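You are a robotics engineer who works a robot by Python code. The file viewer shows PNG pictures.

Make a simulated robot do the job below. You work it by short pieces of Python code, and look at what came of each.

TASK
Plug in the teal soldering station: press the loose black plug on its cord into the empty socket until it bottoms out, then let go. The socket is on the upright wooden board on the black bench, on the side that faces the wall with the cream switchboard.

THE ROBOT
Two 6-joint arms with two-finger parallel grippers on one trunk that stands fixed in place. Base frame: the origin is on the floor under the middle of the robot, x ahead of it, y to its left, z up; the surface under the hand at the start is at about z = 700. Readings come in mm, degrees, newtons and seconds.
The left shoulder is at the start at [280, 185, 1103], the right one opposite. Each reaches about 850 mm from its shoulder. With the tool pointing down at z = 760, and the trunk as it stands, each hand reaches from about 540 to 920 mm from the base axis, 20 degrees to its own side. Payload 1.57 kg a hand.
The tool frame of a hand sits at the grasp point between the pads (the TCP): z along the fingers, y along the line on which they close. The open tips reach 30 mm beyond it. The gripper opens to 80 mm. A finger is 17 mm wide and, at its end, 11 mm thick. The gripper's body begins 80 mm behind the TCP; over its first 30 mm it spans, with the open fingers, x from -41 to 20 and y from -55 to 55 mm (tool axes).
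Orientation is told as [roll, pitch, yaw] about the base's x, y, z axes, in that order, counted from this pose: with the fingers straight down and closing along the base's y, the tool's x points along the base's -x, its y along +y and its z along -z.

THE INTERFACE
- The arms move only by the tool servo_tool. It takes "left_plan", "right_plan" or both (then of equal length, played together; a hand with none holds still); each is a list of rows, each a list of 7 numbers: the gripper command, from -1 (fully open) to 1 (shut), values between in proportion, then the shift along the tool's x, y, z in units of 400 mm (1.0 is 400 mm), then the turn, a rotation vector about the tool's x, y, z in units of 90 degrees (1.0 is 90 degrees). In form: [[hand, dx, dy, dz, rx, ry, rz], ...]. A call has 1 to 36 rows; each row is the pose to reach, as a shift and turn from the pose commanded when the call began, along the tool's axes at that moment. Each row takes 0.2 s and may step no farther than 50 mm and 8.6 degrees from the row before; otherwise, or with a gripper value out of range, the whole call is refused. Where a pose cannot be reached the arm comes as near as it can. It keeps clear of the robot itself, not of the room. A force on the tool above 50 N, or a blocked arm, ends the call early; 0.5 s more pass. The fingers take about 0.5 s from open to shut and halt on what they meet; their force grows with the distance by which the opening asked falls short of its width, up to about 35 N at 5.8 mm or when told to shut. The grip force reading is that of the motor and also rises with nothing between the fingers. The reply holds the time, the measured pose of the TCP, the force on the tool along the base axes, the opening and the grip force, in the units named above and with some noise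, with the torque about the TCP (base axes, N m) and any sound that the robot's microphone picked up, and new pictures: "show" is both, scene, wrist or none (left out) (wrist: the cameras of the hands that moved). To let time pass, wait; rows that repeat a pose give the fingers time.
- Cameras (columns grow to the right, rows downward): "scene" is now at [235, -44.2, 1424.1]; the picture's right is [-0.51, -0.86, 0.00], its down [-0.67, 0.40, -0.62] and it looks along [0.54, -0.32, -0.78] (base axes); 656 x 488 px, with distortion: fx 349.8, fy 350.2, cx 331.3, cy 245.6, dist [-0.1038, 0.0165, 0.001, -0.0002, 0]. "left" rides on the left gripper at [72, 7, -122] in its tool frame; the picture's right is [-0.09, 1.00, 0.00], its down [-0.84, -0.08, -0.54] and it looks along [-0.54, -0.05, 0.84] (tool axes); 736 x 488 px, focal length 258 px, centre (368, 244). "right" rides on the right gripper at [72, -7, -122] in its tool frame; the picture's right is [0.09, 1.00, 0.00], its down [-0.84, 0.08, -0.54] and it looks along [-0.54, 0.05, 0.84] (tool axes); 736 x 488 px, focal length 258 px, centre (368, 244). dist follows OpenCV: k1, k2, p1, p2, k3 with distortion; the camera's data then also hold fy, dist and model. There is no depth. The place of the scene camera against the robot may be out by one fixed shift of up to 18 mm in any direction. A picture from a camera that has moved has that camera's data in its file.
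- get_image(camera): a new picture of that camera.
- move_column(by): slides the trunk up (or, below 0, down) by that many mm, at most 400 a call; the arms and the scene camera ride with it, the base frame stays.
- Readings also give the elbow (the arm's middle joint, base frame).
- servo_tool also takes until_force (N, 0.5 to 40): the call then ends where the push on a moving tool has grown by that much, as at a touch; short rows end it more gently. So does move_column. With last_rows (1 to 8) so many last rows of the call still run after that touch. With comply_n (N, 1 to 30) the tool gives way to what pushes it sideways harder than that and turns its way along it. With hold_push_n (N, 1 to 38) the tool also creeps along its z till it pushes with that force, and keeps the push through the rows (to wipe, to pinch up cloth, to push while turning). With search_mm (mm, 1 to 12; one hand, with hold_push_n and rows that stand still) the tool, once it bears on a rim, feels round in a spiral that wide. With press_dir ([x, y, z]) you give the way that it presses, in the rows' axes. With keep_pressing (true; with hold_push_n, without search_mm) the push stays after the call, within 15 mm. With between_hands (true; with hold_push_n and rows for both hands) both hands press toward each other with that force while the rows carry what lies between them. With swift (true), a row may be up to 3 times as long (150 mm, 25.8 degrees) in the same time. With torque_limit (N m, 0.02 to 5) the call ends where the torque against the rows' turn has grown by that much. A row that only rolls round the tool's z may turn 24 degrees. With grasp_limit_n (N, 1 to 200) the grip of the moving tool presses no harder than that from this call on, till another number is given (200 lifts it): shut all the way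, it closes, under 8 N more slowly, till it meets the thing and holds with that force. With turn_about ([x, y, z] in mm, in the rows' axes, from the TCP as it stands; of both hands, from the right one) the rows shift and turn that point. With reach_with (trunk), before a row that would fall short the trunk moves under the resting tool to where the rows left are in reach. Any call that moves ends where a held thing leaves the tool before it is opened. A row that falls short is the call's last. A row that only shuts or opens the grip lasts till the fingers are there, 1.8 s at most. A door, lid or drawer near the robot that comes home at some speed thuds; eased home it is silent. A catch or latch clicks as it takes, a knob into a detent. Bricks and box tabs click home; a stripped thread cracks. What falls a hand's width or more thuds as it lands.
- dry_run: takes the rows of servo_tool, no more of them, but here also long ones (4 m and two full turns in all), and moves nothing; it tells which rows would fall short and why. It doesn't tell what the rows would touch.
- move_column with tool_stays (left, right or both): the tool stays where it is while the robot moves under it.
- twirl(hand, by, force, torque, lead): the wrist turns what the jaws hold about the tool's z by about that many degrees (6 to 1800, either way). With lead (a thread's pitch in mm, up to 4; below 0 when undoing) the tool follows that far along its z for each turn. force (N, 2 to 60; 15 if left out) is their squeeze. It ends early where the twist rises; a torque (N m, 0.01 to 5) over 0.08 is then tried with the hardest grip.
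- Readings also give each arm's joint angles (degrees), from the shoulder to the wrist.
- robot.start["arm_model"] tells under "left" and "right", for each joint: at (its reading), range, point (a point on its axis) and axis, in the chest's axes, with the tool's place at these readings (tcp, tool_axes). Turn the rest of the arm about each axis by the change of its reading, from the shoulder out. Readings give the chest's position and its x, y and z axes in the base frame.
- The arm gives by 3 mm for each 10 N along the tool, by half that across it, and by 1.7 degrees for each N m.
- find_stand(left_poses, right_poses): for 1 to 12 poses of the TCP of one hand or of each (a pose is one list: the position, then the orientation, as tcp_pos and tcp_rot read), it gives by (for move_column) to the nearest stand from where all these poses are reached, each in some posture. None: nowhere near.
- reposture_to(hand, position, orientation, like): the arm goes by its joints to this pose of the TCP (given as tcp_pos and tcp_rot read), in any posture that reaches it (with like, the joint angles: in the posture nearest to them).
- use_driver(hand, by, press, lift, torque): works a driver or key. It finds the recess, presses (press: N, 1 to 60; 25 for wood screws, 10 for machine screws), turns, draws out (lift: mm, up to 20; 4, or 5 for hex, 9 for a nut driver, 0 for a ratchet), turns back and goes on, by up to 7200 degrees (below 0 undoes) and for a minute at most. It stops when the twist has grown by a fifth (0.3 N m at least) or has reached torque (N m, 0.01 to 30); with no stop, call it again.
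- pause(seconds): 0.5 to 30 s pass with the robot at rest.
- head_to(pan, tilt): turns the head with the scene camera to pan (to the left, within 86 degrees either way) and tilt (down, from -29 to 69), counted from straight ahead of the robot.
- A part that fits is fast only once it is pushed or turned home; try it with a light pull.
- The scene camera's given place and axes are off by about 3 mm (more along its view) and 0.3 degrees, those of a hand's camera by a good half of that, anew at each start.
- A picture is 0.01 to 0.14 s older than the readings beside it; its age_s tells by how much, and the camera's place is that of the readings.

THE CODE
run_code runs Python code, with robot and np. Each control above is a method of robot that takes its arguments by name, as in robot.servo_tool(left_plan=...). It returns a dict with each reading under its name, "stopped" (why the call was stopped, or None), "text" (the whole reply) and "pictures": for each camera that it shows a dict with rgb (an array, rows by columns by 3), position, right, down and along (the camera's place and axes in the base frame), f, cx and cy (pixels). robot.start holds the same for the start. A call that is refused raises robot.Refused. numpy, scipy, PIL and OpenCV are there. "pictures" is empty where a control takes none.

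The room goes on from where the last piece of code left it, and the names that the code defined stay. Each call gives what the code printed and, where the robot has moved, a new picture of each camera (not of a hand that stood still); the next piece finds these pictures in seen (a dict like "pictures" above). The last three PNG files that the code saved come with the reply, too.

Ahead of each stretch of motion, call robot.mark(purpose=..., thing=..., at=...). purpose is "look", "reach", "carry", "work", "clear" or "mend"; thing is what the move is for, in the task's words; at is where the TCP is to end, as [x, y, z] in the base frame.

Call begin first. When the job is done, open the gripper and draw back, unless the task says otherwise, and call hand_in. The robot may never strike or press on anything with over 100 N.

Request:
begin()

```text
The code runs in /workdir/runs/start0.
time_s: 0.0
left_tcp_pos: [602.9, 88.7, 1061.2]
left_tcp_rot: [0.0, 0.0, 0.0]
left_contact_force: [0.1, -0.2, 0.0]
left_wrist_torque: [-0.01, -0.03, -0.01]
left_width: 80.1
left_grasp_force: 0.1
left_joint angles: [-16.6, 7.4, 0.0, 117.6, 0.0, 55.0, 16.6]
left_elbow: [354.0, 161.4, 1425.8]
right_tcp_pos: [521.6, -317.5, 1052.5]
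right_tcp_rot: [0.0, 0.0, 0.0]
right_contact_force: [0.9, 0.8, 0.3]
right_wrist_torque: [-0.01, -0.01, 0.01]
right_width: 80.0
right_grasp_force: 0.1
right_joint angles: [28.6, -2.0, 0.0, 130.7, 0.0, 51.3, -28.6]
right_elbow: [299.5, -193.8, 1434.4]
trunk travel left (down, up): [-698.0, 292.0]
chest position: [280.2, 0.1, 1103.7]
chest axes: [[1.0, -0.0004, -0.0001], [0.0004, 1.0, 0.0], [0.0001, 0.0, 1.0]]
head pan, tilt: [-30.5, 51.4]
at 0 s; pictures: scene, right, left
```

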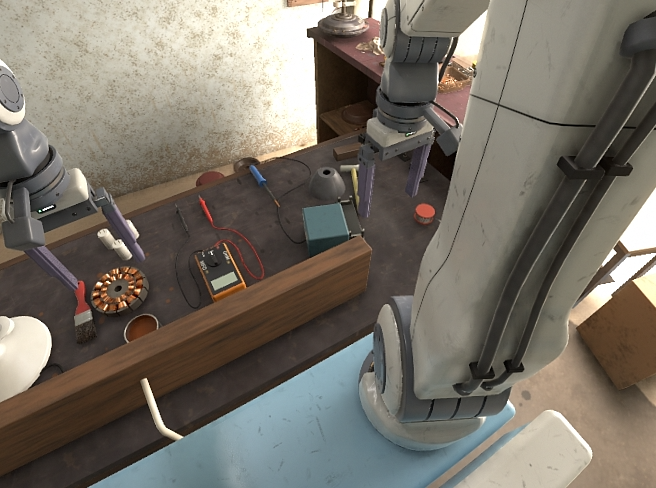

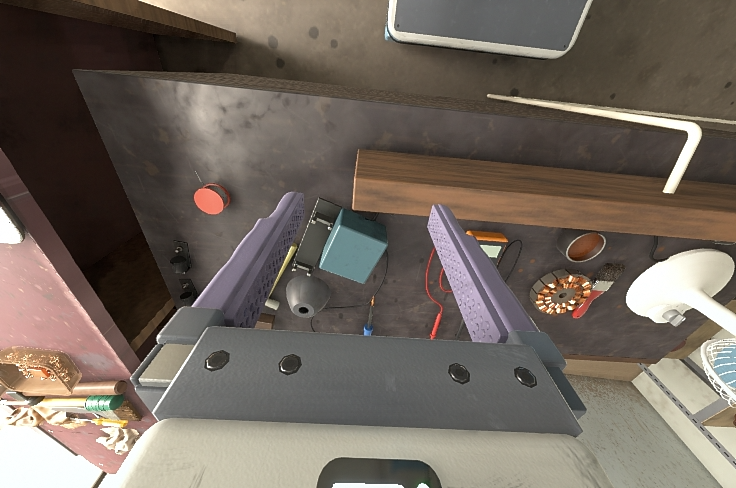

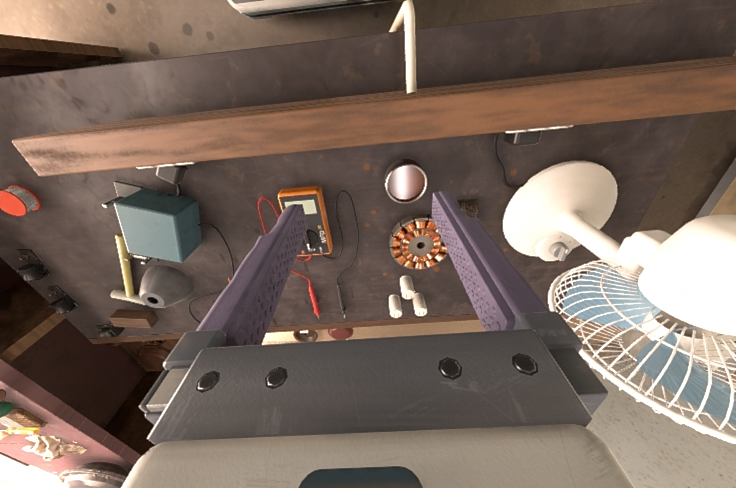

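```python
from PIL import Image
import cv2, json
S=robot.start
print(S.keys())
for k,p in S['pictures'].items():
    print(k,{a:(np.round(b,4).tolist() if a!='rgb' and not isinstance(b,str) else (b if isinstance(b,str) else b.shape)) for a,b in p.items()})
print(S['arm_model'])
def save(p,name,box=None,sc=2):
    im=Image.fromarray(p['rgb'])
    if box: im=im.crop(box)
    im=im.resize((int(im.width*sc),int(im.height*sc)),Image.LANCZOS); im.save(name)
P0=S['pictures']
save(P0['left'],'l.png',(0,100,370,380),4)
save(P0['right'],'r.png',(150,130,520,380),4)
save(P0['scene'],'s.png',(150,100,480,330),4)
```

```text
dict_keys(['stopped', 'text', 'time_s', 'left_tcp_pos', 'left_tcp_rot', 'left_contact_force', 'left_wrist_torque', 'left_width', 'left_grasp_force', 'left_joint angles', 'left_elbow', 'right_tcp_pos', 'right_tcp_rot', 'right_contact_force', 'right_wrist_torque', 'right_width', 'right_grasp_force', 'right_joint angles', 'right_elbow', 'trunk travel left (down, up)', 'chest position', 'chest axes', 'head pan, tilt', 'pictures', 'arm_model'])
scene {'position': [235.0, -44.2, 1424.1], 'right': [-0.5073, -0.8618, 0.0], 'down': [-0.6731, 0.3962, -0.6244], 'along': [0.5381, -0.3168, -0.7811], 'f': 349.8, 'cx': 331.3, 'cy': 245.6, 'fy': 350.2, 'dist': [-0.1038, 0.0165, 0.001, -0.0002, 0.0], 'model': 'radial', 'age_s': 0.051, 'rgb': (488, 656, 3)}
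right {'position': [447.6, -323.3, 1175.6], 'right': [-0.0928, 0.9957, 0.0002], 'down': [0.8372, 0.0779, 0.5413], 'along': [0.539, 0.0504, -0.8408], 'f': 257.8, 'cx': 368.0, 'cy': 244.0, 'age_s': 0.038, 'rgb': (488, 736, 3)}
left {'position': [529.5, 96.4, 1181.7], 'right': [0.0923, 0.9958, -0.0014], 'down': [0.8365, -0.0767, 0.5426], 'along': [0.5401, -0.0512, -0.84], 'f': 257.8, 'cx': 368.0, 'cy': 244.0, 'age_s': 0.022, 'rgb': (488, 736, 3)}
{'left': {'at': [-16.58, 7.4, 0.0, 117.61, -0.01, 54.98, 16.56], 'range': [[-112.0, 112.0], [-18.0, 155.0], [0.0, 0.0], [2.0, 147.0], [-164.0, 164.0], [-115.0, 115.0], [-172.0, 172.0]], 'point': [[-0.1, 185.0, -99.9], [-0.1, 185.0, 0.1], [12.1, 181.4, 97.9], [74.2, 162.9, 321.4], [166.9, 135.3, 297.0], [322.5, 89.0, 183.4], [322.5, 89.0, 113.4]], 'axis': [[-0.0001, 0.0, 1.0], [0.2854, 0.9584, 0.0], [0.0, 0.0, 0.0], [0.2854, 0.9584, 0.0], [-0.7851, 0.2338, 0.5735], [0.2855, 0.9584, 0.0001], [-0.0004, 0.0, 1.0]], 'slides': [False, False, False, False, False, False, False], 'tcp': [322.5, 89.0, -41.6], 'tool_axes': [[-1.0, 0.0005, -0.0004], [0.0005, 1.0, 0.0], [0.0004, 0.0, -1.0]]}, 'right': {'at': [28.62, -1.99, 0.0, 130.67, 0.0, 51.34, -28.6], 'range': [[-112.0, 112.0], [-18.0, 155.0], [0.0, 0.0], [2.0, 147.0], [-164.0, 164.0], [-115.0, 115.0], [-172.0, 172.0]], 'point': [[-0.1, -185.0, -99.9], [-0.1, -185.0, 0.1], [-3.1, -183.3, 98.6], [21.0, -196.5, 329.8], [104.4, -242.0, 299.2], [240.2, -316.1, 175.4], [240.2, -316.1, 105.4]], 'axis': [[0.0001, 0.0, -1.0], [0.479, 0.8778, 0.0], [0.0, 0.0, 0.0], [0.479, 0.8778, 0.0], [0.6854, -0.374, -0.6248], [0.4789, 0.8778, -0.0001], [-0.0001, 0.0, -1.0]], 'slides': [False, False, False, False, False, False, False], 'tcp': [240.2, -316.1, -49.6], 'tool_axes': [[-1.0, 0.0002, 0.0001], [0.0002,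 1.0, 0.0], [-0.0001, 0.0, -1.0]]}}
at 0 s; pictures: l.png, r.png, s.png
```

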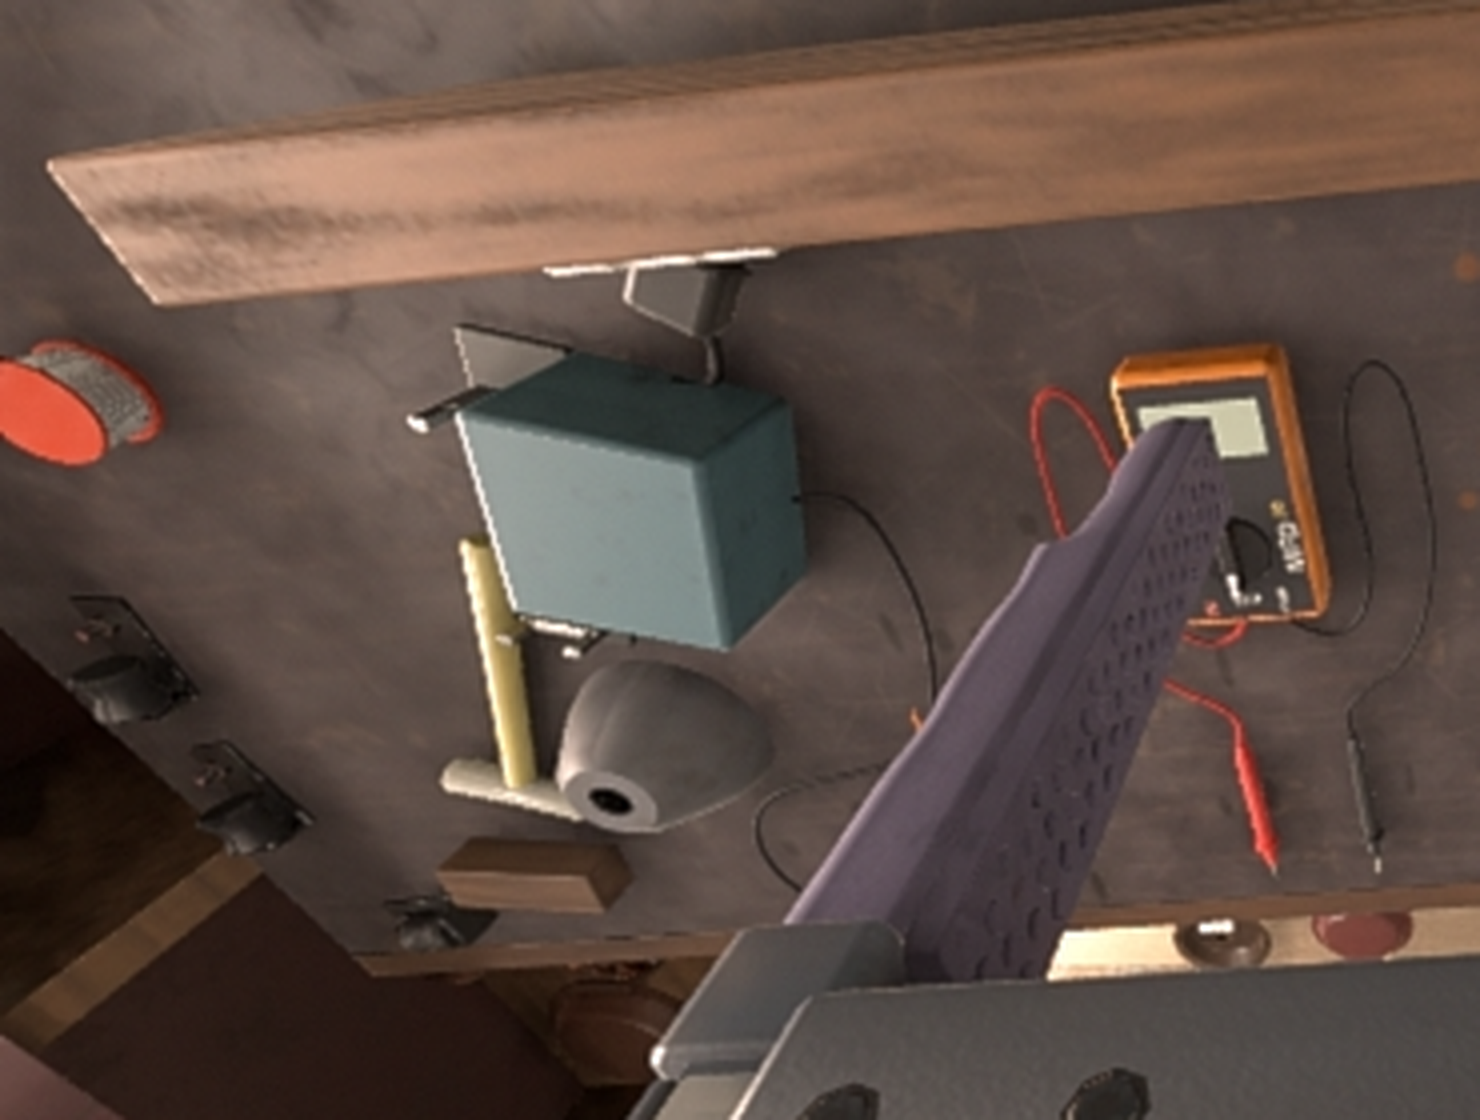

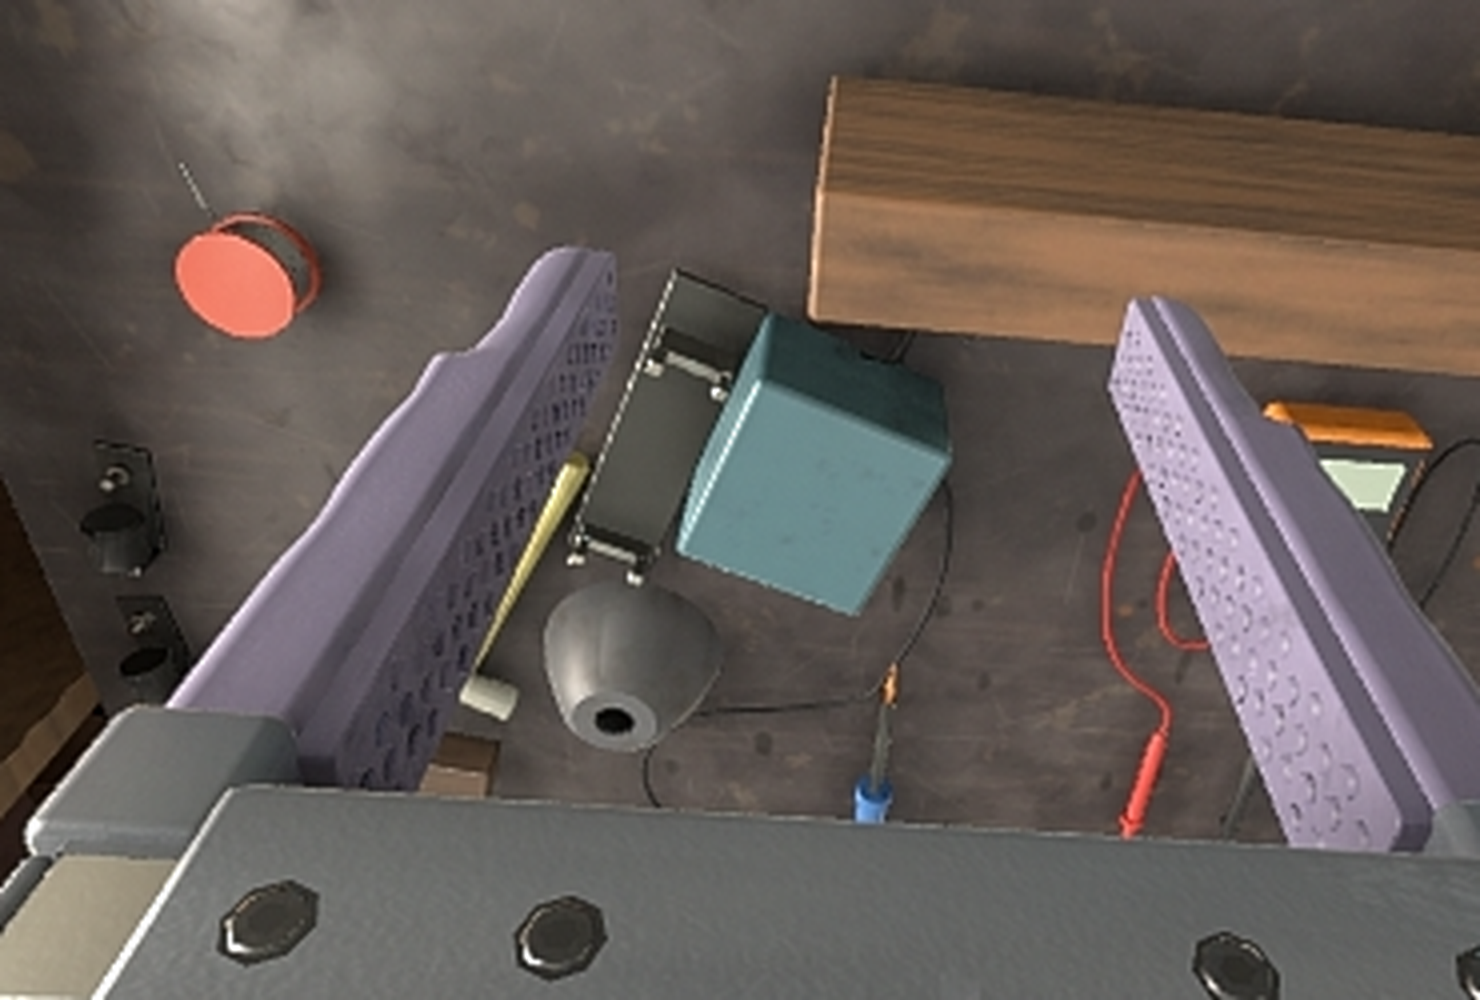

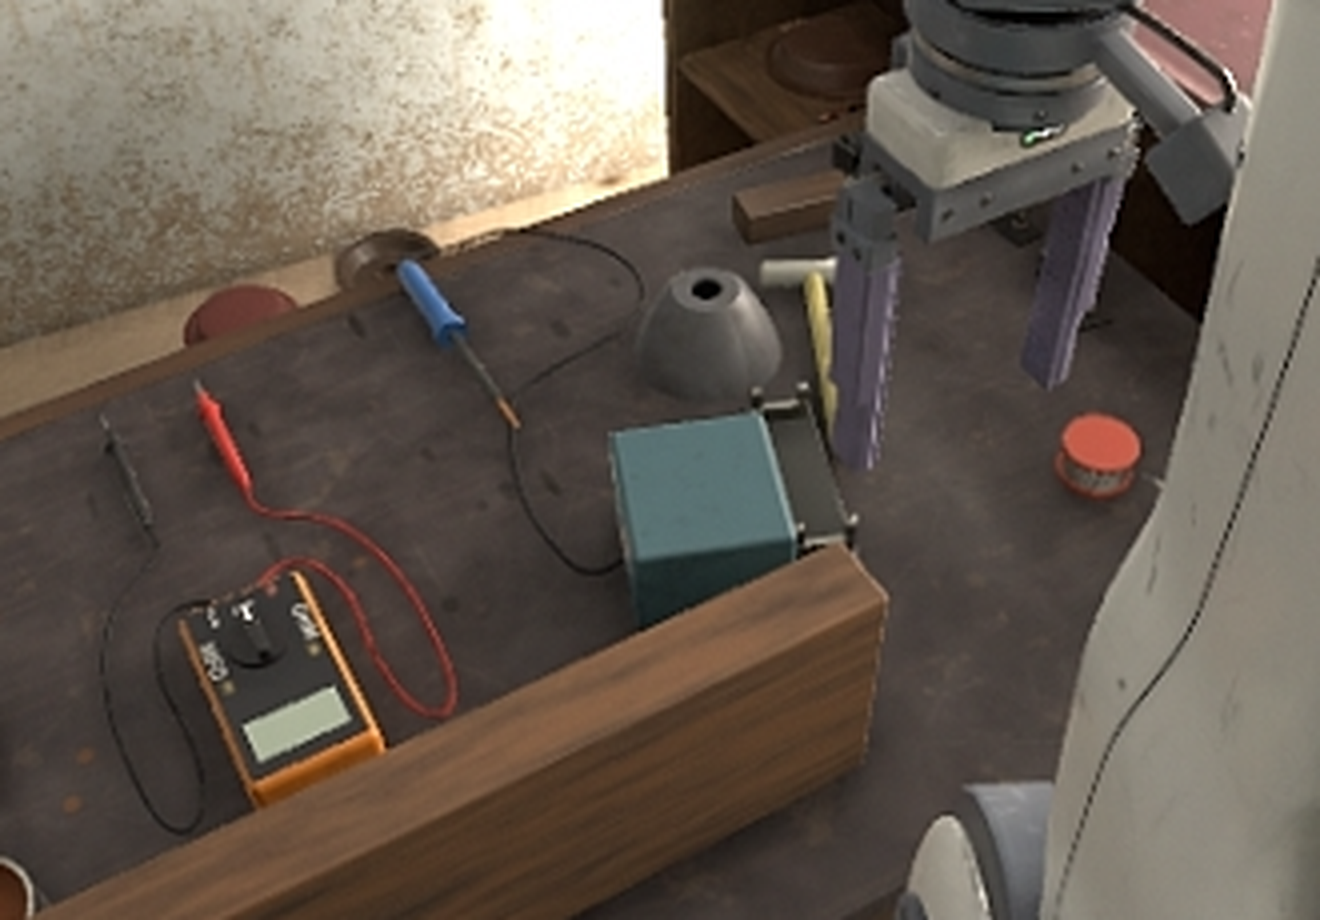

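```python
def ray(p,u,v):
    if 'dist' in p:
        K=np.array([[p['f'],0,p['cx']],[0,p.get('fy',p['f']),p['cy']],[0,0,1]])
        x,y=cv2.undistortPoints(np.array([[[u,v]]],float),K,np.array(p['dist']))[0,0]
    else:
        x=(u-p['cx'])/p['f']; y=(v-p['cy'])/p['f']
    d=np.array(p['right'])*x+np.array(p['down'])*y+np.array(p['along'])
    return np.array(p['position'],float),d/np.linalg.norm(d)
def onz(p,u,v,z):
    o,d=ray(p,u,v); return o+d*(z-o[2])/d[2]
def tri(*obs):
    A=np.zeros((3,3));b=np.zeros(3);R=[]
    for p,u,v in obs:
        o,d=ray(p,u,v);M=np.eye(3)-np.outer(d,d);A+=M;b+=M@o;R.append((o,M))
    X=np.linalg.solve(A,b)
    return np.round(X,1),[round(float(np.linalg.norm(M@(X-o))),1) for o,M in R]
def proj(p,X):
    X=np.atleast_2d(X).astype(float)-np.array(p['position'])
    c=np.stack([X@np.array(p['right']),X@np.array(p['down']),X@np.array(p['along'])],1)
    if 'dist' in p:
        K=np.array([[p['f'],0,p['cx']],[0,p.get('fy',p['f']),p['cy']],[0,0,1]])
        return cv2.projectPoints(c,np.zeros(3),np.zeros(3),K,np.array(p['dist']))[0][:,0]
    return np.stack([p['cx']+p['f']*c[:,0]/c[:,2],p['cy']+p['f']*c[:,1]/c[:,2]],1)
L,R,Sc=P0['left'],P0['right'],P0['scene']
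l=lambda x,y:(L,x/4,100+y/4); r=lambda x,y:(R,150+x/4,130+y/4); s=lambda x,y:(Sc,150+x/4,100+y/4)
print('board top far end',tri(l(160,305),r(810,318),s(838,545)))
print('board top near end',tri(l(48,163),r(820,190),s(886,597)))
print('board bottom near end',tri(r(835,77),s(864,760)))
print('station top',tri(l(458,408),r(762,378),s(795,540)),tri(l(700,460),r(948,458),s(632,557)),tri(l(728,648),r(857,614),s(610,434)),tri(l(517,612),r(678,550),s(762,414)))
print('shade top',tri(l(610,797),r(613,719),s(705,289)))
print('spool',tri(l(45,410),r(235,285),s(1100,443)))
print('plate corner',tri(l(457,325),r(675,270)))
save(L,'l.png',(120,140,220,215),12)
save(L,'l2.png',(480,100,600,190),10)
save(L,'l3.png',None,2)
```

```text
board top far end (array([ 599.2, -329.2,  866.2]), [6.0, 4.7, 9.9])
board top near end (array([ 556.3, -328.9,  867.7]), [6.9, 5.6, 11.2])
board bottom near end (array([ 550.4, -326.6,  739.4]), [5.0, 5.0])
station top (array([ 670. , -350.6,  782.5]), [7.2, 5.2, 11.7]) (array([ 705.7, -262.6,  780.7]), [8.7, 6.3, 14.0]) (array([ 803.4, -297.8,  781.3]), [7.2, 6.0, 12.9]) (array([ 772.4, -389.8,  779.8]), [5.9, 6.6, 12.3])
shade top (array([ 909.1, -429.1,  766.6]), [8.1, 6.7, 14.7])
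spool (array([ 669.1, -597.6,  736.7]), [8.1, 5.2, 12.8])
plate corner (array([ 650.3, -400.2,  705.9]), [0.4, 0.4])
at 0 s; pictures: l.png, l2.png, l3.png
```

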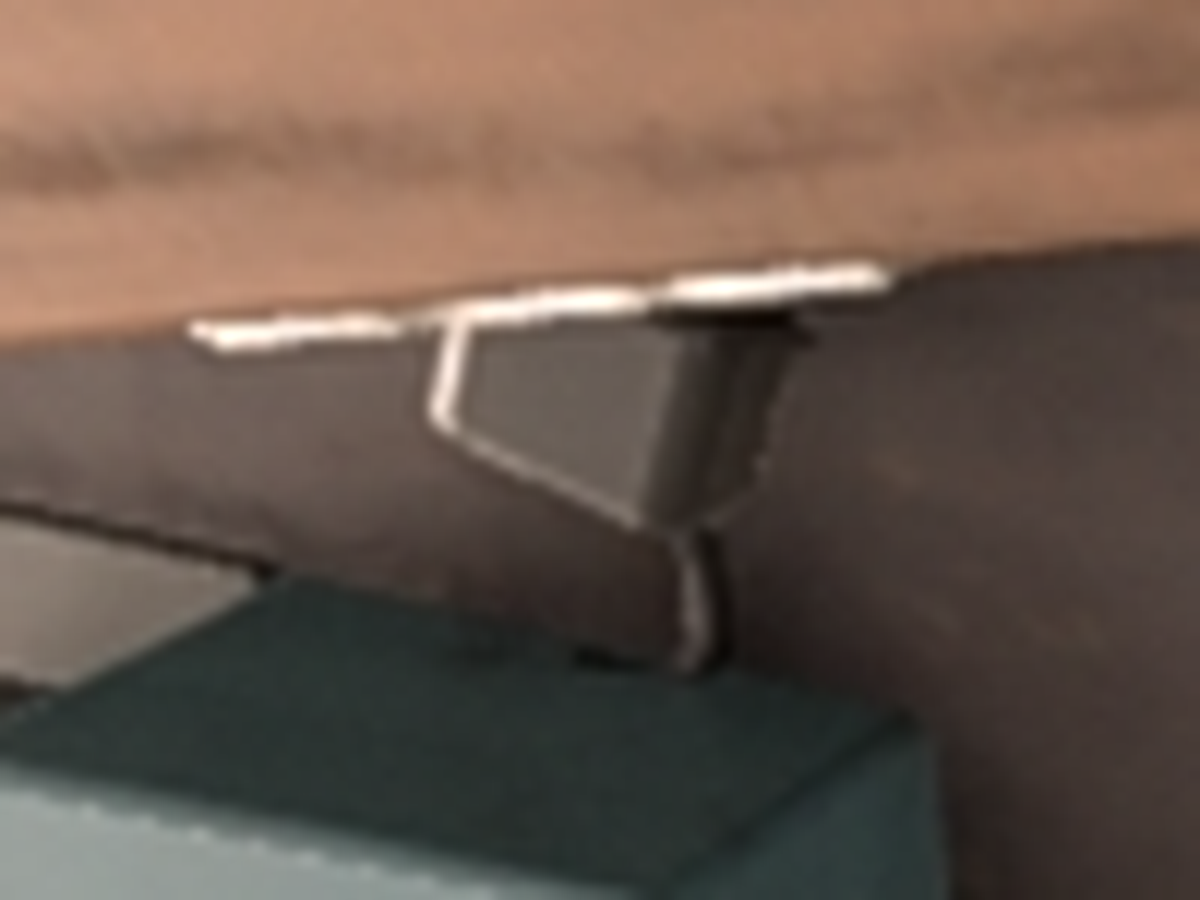

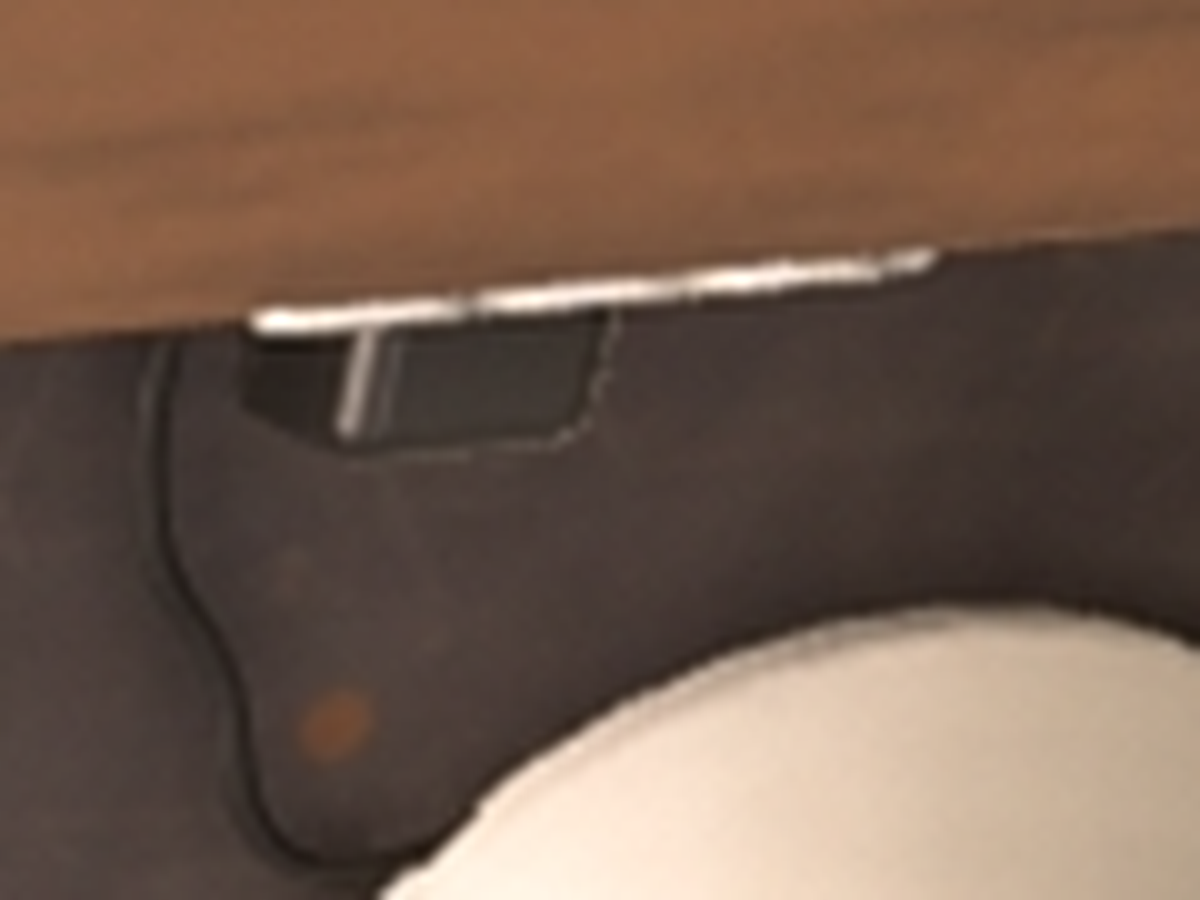

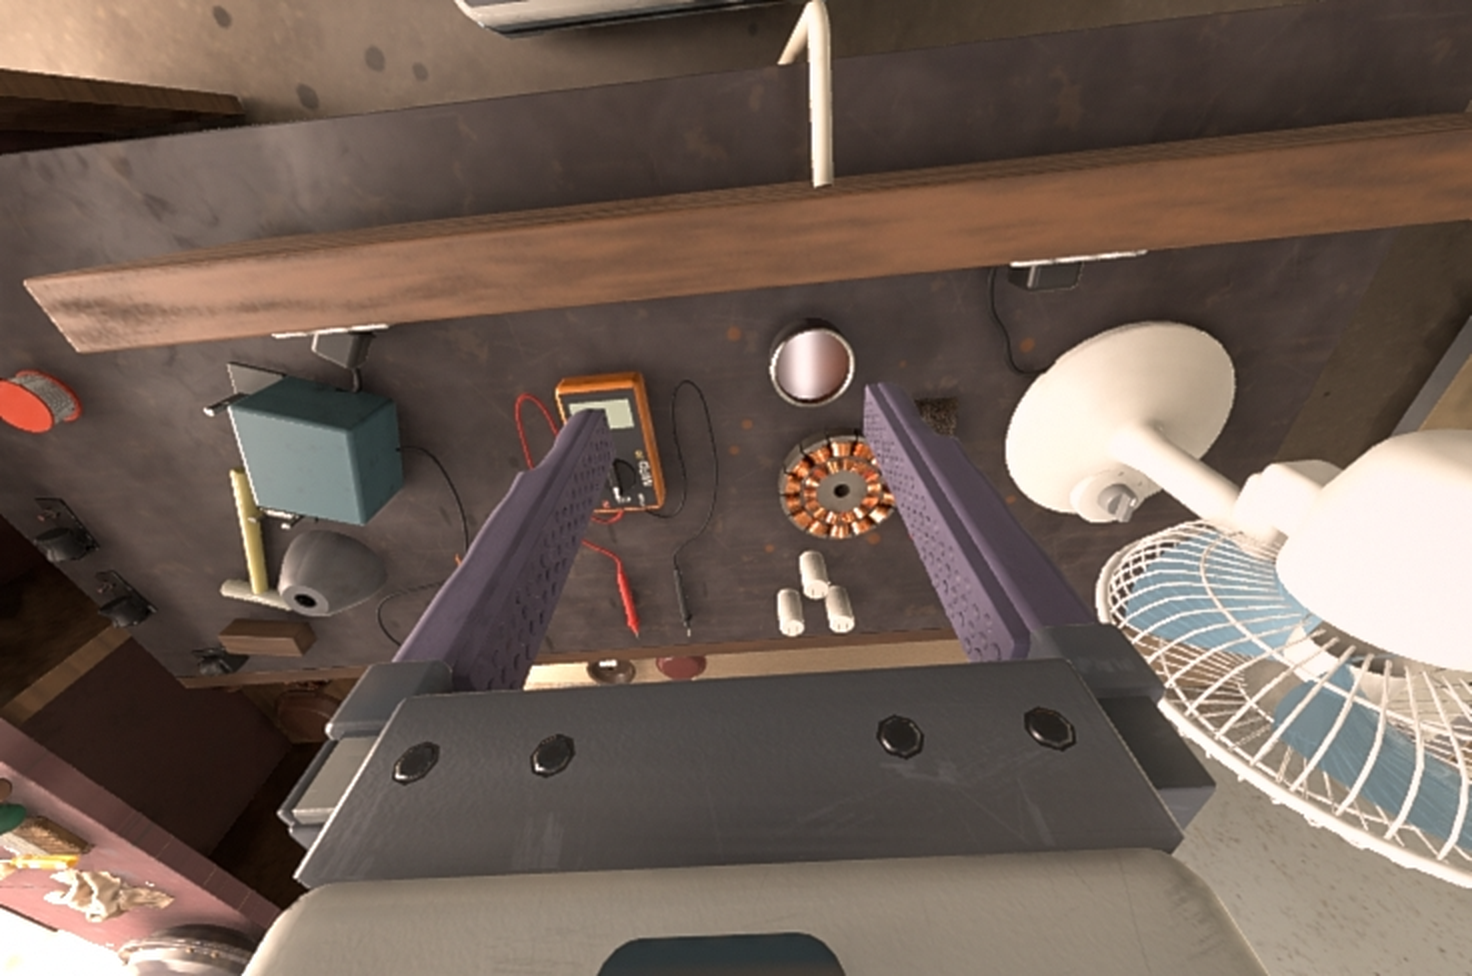

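```python
print('board top far end',tri(l(160,305),r(810,318)))
print('board top near end',tri(l(48,163),r(820,190)))
print('station top',tri(l(458,408),r(762,378)),tri(l(700,460),r(948,458)),tri(l(728,648),r(857,614)),tri(l(517,612),r(678,550)))
print('shade top',tri(l(610,797),r(613,719)))
print('spool',tri(l(45,410),r(235,285)))
print('board bottom', onz(*r(835,77),700))
q=lambda x,y:(L,120+x/12,140+y/12)
for z in (700,720,740,760,780,800,820,840,860):
    print(z,'plate',onz(*q(195,335),z).round(),onz(*q(890,280),z).round(),'plug',onz(*q(440,420),z).round(),onz(*q(650,525),z).round(),onz(*q(760,480),z).round(),onz(*q(700,660),z).round())
for u,v in [(40,176),(200,162),(450,139),(700,113)]: print(onz(L,u,v,870).round())
save(R,'r.png',(330,190,410,240),14)
```

```text
board top far end (array([ 596.6, -330.1,  859.7]), [0.5, 0.5])
board top near end (array([ 553.2, -329.7,  859.5]), [0.0, 0.0])
station top (array([ 667.7, -351.2,  774.5]), [0.7, 0.7]) (array([ 702.7, -263.5,  771.7]), [1.4, 1.4]) (array([ 800.5, -297.9,  774.6]), [0.6, 0.6]) (array([ 769.9, -389.4,  773.3]), [0.5, 0.5])
shade top (array([ 905. , -429.3,  760.3]), [0.7, 0.7])
spool (array([ 667.1, -601.4,  726.6]), [1.1, 1.1])
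board bottom [ 554.92412403 -329.68418841  700.        ]
700 plate [ 631. -349.  700.] [ 633. -237.  700.] plug [ 647. -318.  700.] [ 667. -294.  700.] [ 661. -272.  700.] [ 690. -297.  700.]
720 plate [ 627. -331.  720.] [ 628. -223.  720.] plug [ 642. -301.  720.] [ 661. -277.  720.] [ 656. -257.  720.] [ 683. -281.  720.]
740 plate [ 622. -312.  740.] [ 624. -209.  740.] plug [ 637. -284.  740.] [ 655. -261.  740.] [ 650. -242.  740.] [ 676. -264.  740.]
760 plate [ 618. -294.  760.] [ 620. -196.  760.] plug [ 633. -267.  760.] [ 650. -245.  760.] [ 645. -226.  760.] [ 670. -248.  760.]
780 plate [ 614. -275.  780.] [ 616. -182.  780.] plug [ 628. -249.  780.] [ 644. -229.  780.] [ 639. -211.  780.] [ 663. -232.  780.]
800 plate [ 610. -257.  800.] [ 611. -168.  800.] plug [ 623. -232.  800.] [ 638. -213.  800.] [ 634. -196.  800.] [ 656. -215.  800.]
820 plate [ 606. -238.  820.] [ 607. -154.  820.] plug [ 618. -215.  820.] [ 633. -196.  820.] [ 628. -181.  820.] [ 650. -199.  820.]
840 plate [ 601. -220.  840.] [ 603. -140.  840.] plug [ 613. -198.  840.] [ 627. -180.  840.] [ 623. -165.  840.] [ 643. -183.  840.]
860 plate [ 597. -201.  860.] [ 598. -126.  860.] plug [ 608. -180.  860.] [ 621. -164.  860.] [ 617. -150.  860.] [ 636. -166.  860.]
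[ 594. -316.  870.]
[ 595. -112.  870.]
[597. 184. 870.]
[595. 451. 870.]
at 0 s; pictures: r.png
```

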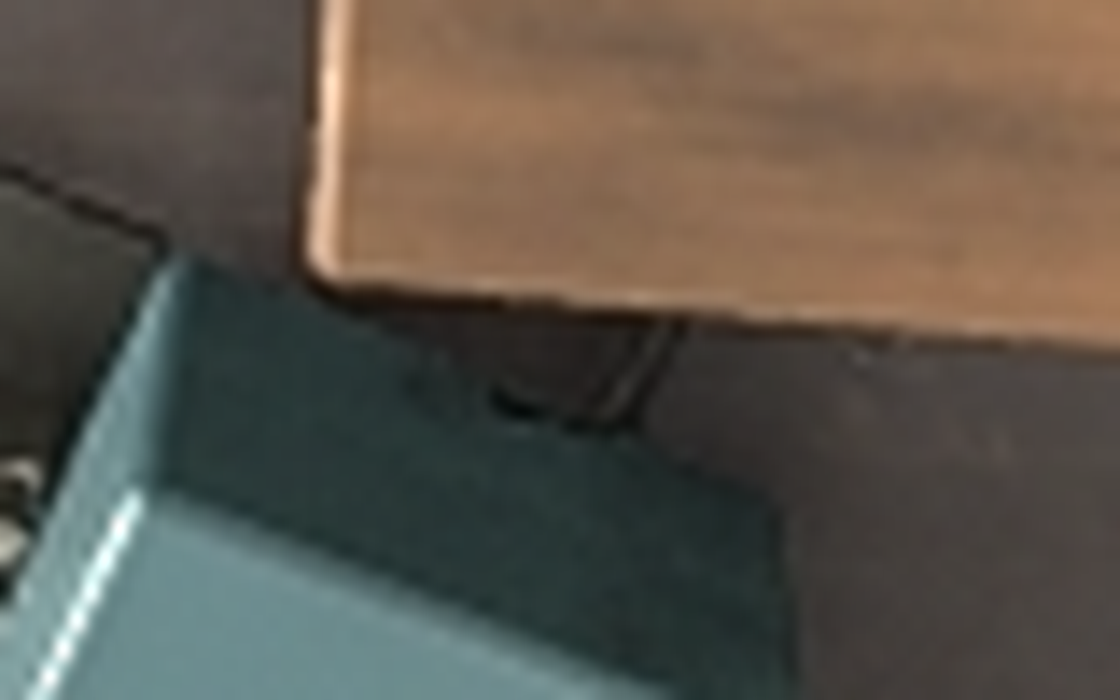

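```python
from scipy.spatial.transform import Rotation as Rot
from scipy.optimize import least_squares
R0=np.diag([-1.,1,-1])
def rpy2R(r): return Rot.from_euler('xyz',r,degrees=True).as_matrix()@R0
def R2rpy(Rm): return Rot.from_matrix(Rm@R0).as_euler('xyz',degrees=True)
def ytR(yaw,tilt,roll=0):
    # tilt>0: fingers point toward the yaw direction (the way the camera looks)
    return (Rot.from_euler('z',yaw,degrees=True)*Rot.from_euler('x',roll,degrees=True)*Rot.from_euler('y',-tilt,degrees=True)).as_matrix()@R0
AM=S['arm_model']; chest=np.array(S['chest position'])
def fk(h,qs,ch=None):
    m=AM[h]; Rm=np.eye(3); t=np.zeros(3); pts=[]
    ch=chest if ch is None else ch
    for i in range(7):
        a=np.array(m['axis'][i]);p=np.array(m['point'][i]); pts.append(Rm@p+t+ch)
        if np.linalg.norm(a)<.5: continue
        Ri=Rot.from_rotvec(a/np.linalg.norm(a)*np.radians(qs[i]-m['at'][i])).as_matrix()
        t=t+Rm@(p-Ri@p); Rm=Rm@Ri
    return Rm@np.array(m['tcp'])+t+ch, Rm@np.array(m['tool_axes']).T, np.array(pts)
def ik(h,p,Rm,q0):
    idx=[0,1,3,4,5,6]
    def f(x):
        qq=np.zeros(7);qq[idx]=x;a,b,_=fk(h,qq)
        return np.r_[a-p,200*Rot.from_matrix(b.T@Rm).as_rotvec()]
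    so=least_squares(f,np.array(q0,float)[idx]);qq=np.zeros(7);qq[idx]=so.x
    return qq.round(1),round(float(np.linalg.norm(so.fun)),2)
for h,q0 in (('left',[-50,40,0,110,0,40,-130]),('right',[5,30,0,120,0,40,170])):
    for p,y,t in [((625,-196,785),-180,0),((625,-196,785),-180,20),((640,-275,735),-180,0),((640,-275,735),-220,0),((640,-275,735),-220,20),((640,-275,735),-130,20)]:
        qq,e=ik(h,np.array(p),ytR(y,t),q0); print(h,p,y,t,qq,e,fk(h,qq)[2][[3,5]].round().tolist())
cmd={h:[np.array(S[h+'_tcp_pos']),rpy2R(S[h+'_tcp_rot'])] for h in('left','right')}
def rows_for(h,poses,g):
    p0,Rm=cmd[h]; out=[]
    for i,(p,Q) in enumerate(poses):
        gi=g[i] if np.ndim(g) else g
        out.append([float(gi)]+(Rm.T@(np.array(p)-p0)/400).tolist()+(Rot.from_matrix(Rm.T@Q).as_rotvec()/(np.pi/2)).tolist())
    return out
def ease(n,a=0.25):
    t=np.linspace(0,1,2001); v=np.minimum(1,np.minimum(t,1-t)/a); s_=np.cumsum(v); s_/=s_[-1]
    return np.interp(np.arange(1,n+1)/n,t,s_)
def line(a,b,n):
    a=np.array(a,float);b=np.array(b,float)
    return [((a+(b-a)*u)[:3],ytR(*(a+(b-a)*u)[3:])) for u in ease(n)]
def camat(p,Rm,h='left'):
    c=P0[h];Q=rpy2R(S[h+'_tcp_rot']);t=np.array(S[h+'_tcp_pos'])
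    d=dict(f=c['f'],cx=c['cx'],cy=c['cy'],position=Rm@Q.T@(np.array(c['position'])-t)+p)
    for k in('right','down','along'): d[k]=Rm@Q.T@np.array(c[k])
    return d
for w in [(700,-110,940,-135,5),(690,-130,920,-130,5),(665,-215,860,-180,5)]:
    c=camat(np.array(w[:3]),ytR(*w[3:])); print(w,c['position'].round(),proj(c,[[606,-196,775],[640,-280,720]]).round().tolist())
ps=line([602.9,88.7,1061.2,0,0],[690,-130,920,-130,5],22)
print(robot.dry_run(left_plan=rows_for('left',ps,-1))['text'])
```

```text
left (625, -196, 785) -180 0 [ -47.9   63.2    0.    79.6    0.    37.3 -132.1] 0.0 [[487.0, -44.0, 1220.0], [625.0, -196.0, 1010.0]]
left (625, -196, 785) -180 20 [ -42.1   73.8    0.    57.2   14.7   64.8 -146. ] 0.0 [[522.0, -33.0, 1161.0], [702.0, -196.0, 997.0]]
left (640, -275, 735) -180 0 [ -52.    83.1    0.    44.     0.    52.8 -128. ] 0.0 [[484.0, -75.0, 1108.0], [640.0, -275.0, 961.0]]
left (640, -275, 735) -220 0 [ -52.    83.1    0.    44.1    0.    52.8 -168. ] 0.0 [[484.0, -75.0, 1108.0], [640.0, -275.0, 960.0]]
left (640, -275, 735) -220 20 [ -50.6   97.1    0.    13.1    3.7   81.7 -170.1] 35.94 [[484.0, -63.0, 1028.0], [666.0, -284.0, 961.0]]
left (640, -275, 735) -130 20 [ -44.4   82.5    0.    48.7   26.3   50.3 -102.8] 0.0 [[516.0, -46.0, 1111.0], [690.0, -216.0, 946.0]]
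right (625, -196, 785) -180 0 [  1.8  48.7   0.  123.5   0.    7.8 178.2] 0.0 [[550.0, -193.0, 1294.0], [625.0, -196.0, 1010.0]]
right (625, -196, 785) -180 20 [  1.5  55.7   0.  104.8  -0.8  39.4 179.2] 0.0 [[571.0, -193.0, 1260.0], [702.0, -196.0, 997.0]]
right (640, -275, 735) -180 0 [ 14.1  58.6   0.  114.1  -0.    7.2 166. ] 0.0 [[570.0, -258.0, 1245.0], [640.0, -275.0, 960.0]]
right (640, -275, 735) -220 0 [ 14.1  58.6   0.  114.1  -0.    7.2 206. ] 0.0 [[570.0, -258.0, 1245.0], [640.0, -275.0, 960.0]]
right (640, -275, 735) -220 20 [ 18.4  65.    0.   95.9  11.7  38.3 191.2] 0.0 [[577.0, -284.0, 1211.0], [699.0, -324.0, 947.0]]
right (640, -275, 735) -130 20 [  4.4  62.9   0.  103.7 -34.1  29.7 157.8] 0.0 [[588.0, -209.0, 1222.0], [690.0, -216.0, 947.0]]
(700, -110, 940, -135, 5) [ 765.  -56. 1054.] [[371.0, 241.0], [425.0, 234.0]]
(690, -130, 920, -130, 5) [ 750.  -71. 1034.] [[357.0, 237.0], [414.0, 234.0]]
(665, -215, 860, -180, 5) [ 749. -223.  974.] [[352.0, 236.0], [432.0, 171.0]]
every row is in reach
at 0 s; pictures: scene
```

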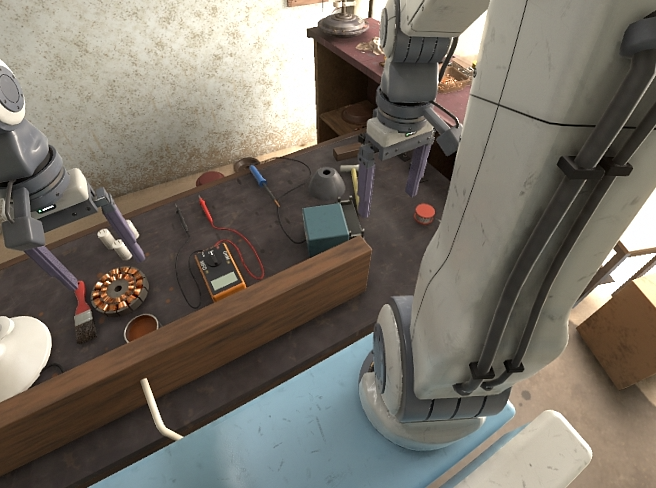

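```python
def go(h,poses,g,**kw):
    r_=robot.servo_tool(**{h+'_plan':rows_for(h,poses,g)},**kw)
    if r_['stopped'] is None: cmd[h]=[np.array(poses[-1][0],float),poses[-1][1]]
    else: cmd[h]=[np.array(r_[h+'_tcp_pos']),rpy2R(r_[h+'_tcp_rot'])]
    print(r_['text']); return r_
W1=[695,-140,865,-140,10]
ps=line([602.9,88.7,1061.2,0,0],W1,23)
robot.mark(purpose='reach',thing='loose black plug',at=W1[:3])
r1=go('left',ps,-1)
```

```text
time_s: 5.0
left_tcp_pos: [696.1, -140.4, 865.3]
left_tcp_rot: [-0.2, -10.0, -140.1]
left_contact_force: [0.1, -0.1, -0.7]
left_wrist_torque: [0.0, 0.01, 0.03]
left_width: 80.1
left_grasp_force: 0.0
left_joint angles: [-34.0, 57.0, 0.0, 74.2, 12.1, 52.4, -113.8]
left_elbow: [524.9, 21.1, 1251.7]
right_tcp_pos: [521.6, -317.6, 1052.3]
right_tcp_rot: [0.0, 0.0, 0.0]
right_contact_force: [-0.2, -0.6, 0.2]
right_wrist_torque: [-0.02, 0.01, 0.03]
right_width: 80.0
right_grasp_force: 0.1
right_joint angles: [28.7, -2.0, 0.0, 130.7, 0.0, 51.3, -28.6]
right_elbow: [299.5, -193.8, 1434.4]
left joints allow a turn about the tool's z of: [50.0, -280.0]
trunk travel left (down, up): [-698.0, 292.0]
chest position: [280.2, 0.1, 1103.7]
chest axes: [[1.0, 0.0, -0.0001], [0.0, 1.0, 0.0001], [0.0001, -0.0001, 1.0]]
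head pan, tilt: [-30.5, 51.4]
at 5 s; pictures: scene, left
```

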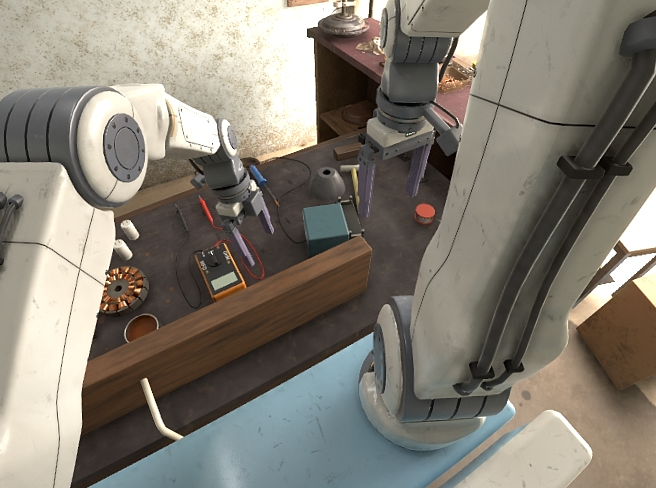

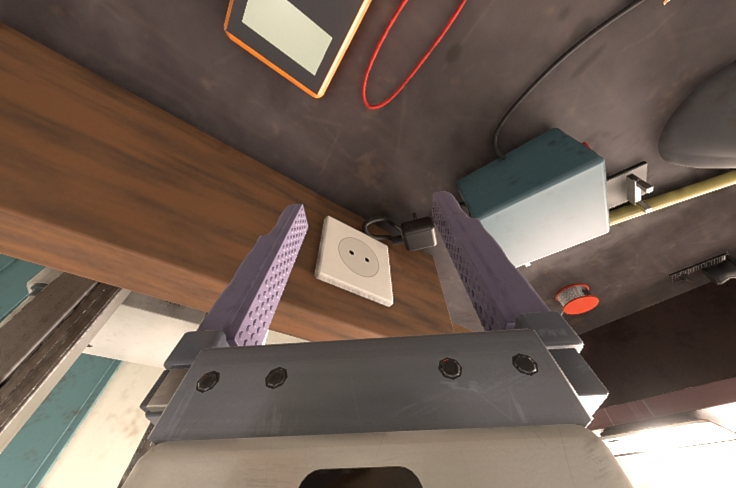

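```python
def avg(cam,n=6):
    ims=[];
    for i in range(n):
        g_=robot.get_image(camera=cam); p=g_['pictures'][cam]; ims.append(p['rgb'].astype(float))
    p=dict(p); p['rgbf']=np.mean(ims,0); p['rgb']=p['rgbf'].round().astype(np.uint8); return p
def saveg(p,name,box,sc,gam=0.6):
    a=p.get('rgbf',p['rgb'].astype(float)); x0,y0,x1,y1=box
    a=cv2.resize((a[y0:y1,x0:x1]/255)**gam*255,None,fx=sc,fy=sc,interpolation=cv2.INTER_CUBIC)
    Image.fromarray(a.clip(0,255).astype(np.uint8)).save(name)
L1=avg('left')
print({k:v for k,v in L1.items() if not k.startswith('rgb')})
saveg(L1,'a.png',(350,180,470,270),11,0.55)
saveg(L1,'b.png',(305,205,405,315),10,1.0)
```

```text
{'position': array([769.6, -86. , 972. ]), 'right': array([ 0.5677, -0.8231,  0.0114]), 'down': array([-0.6088, -0.4105,  0.6788]), 'along': array([-0.554 , -0.3924, -0.7342]), 'f': 257.8, 'cx': 368.0, 'cy': 244.0, 'age_s': 0.03}
at 5 s; pictures: a.png, b.png
```

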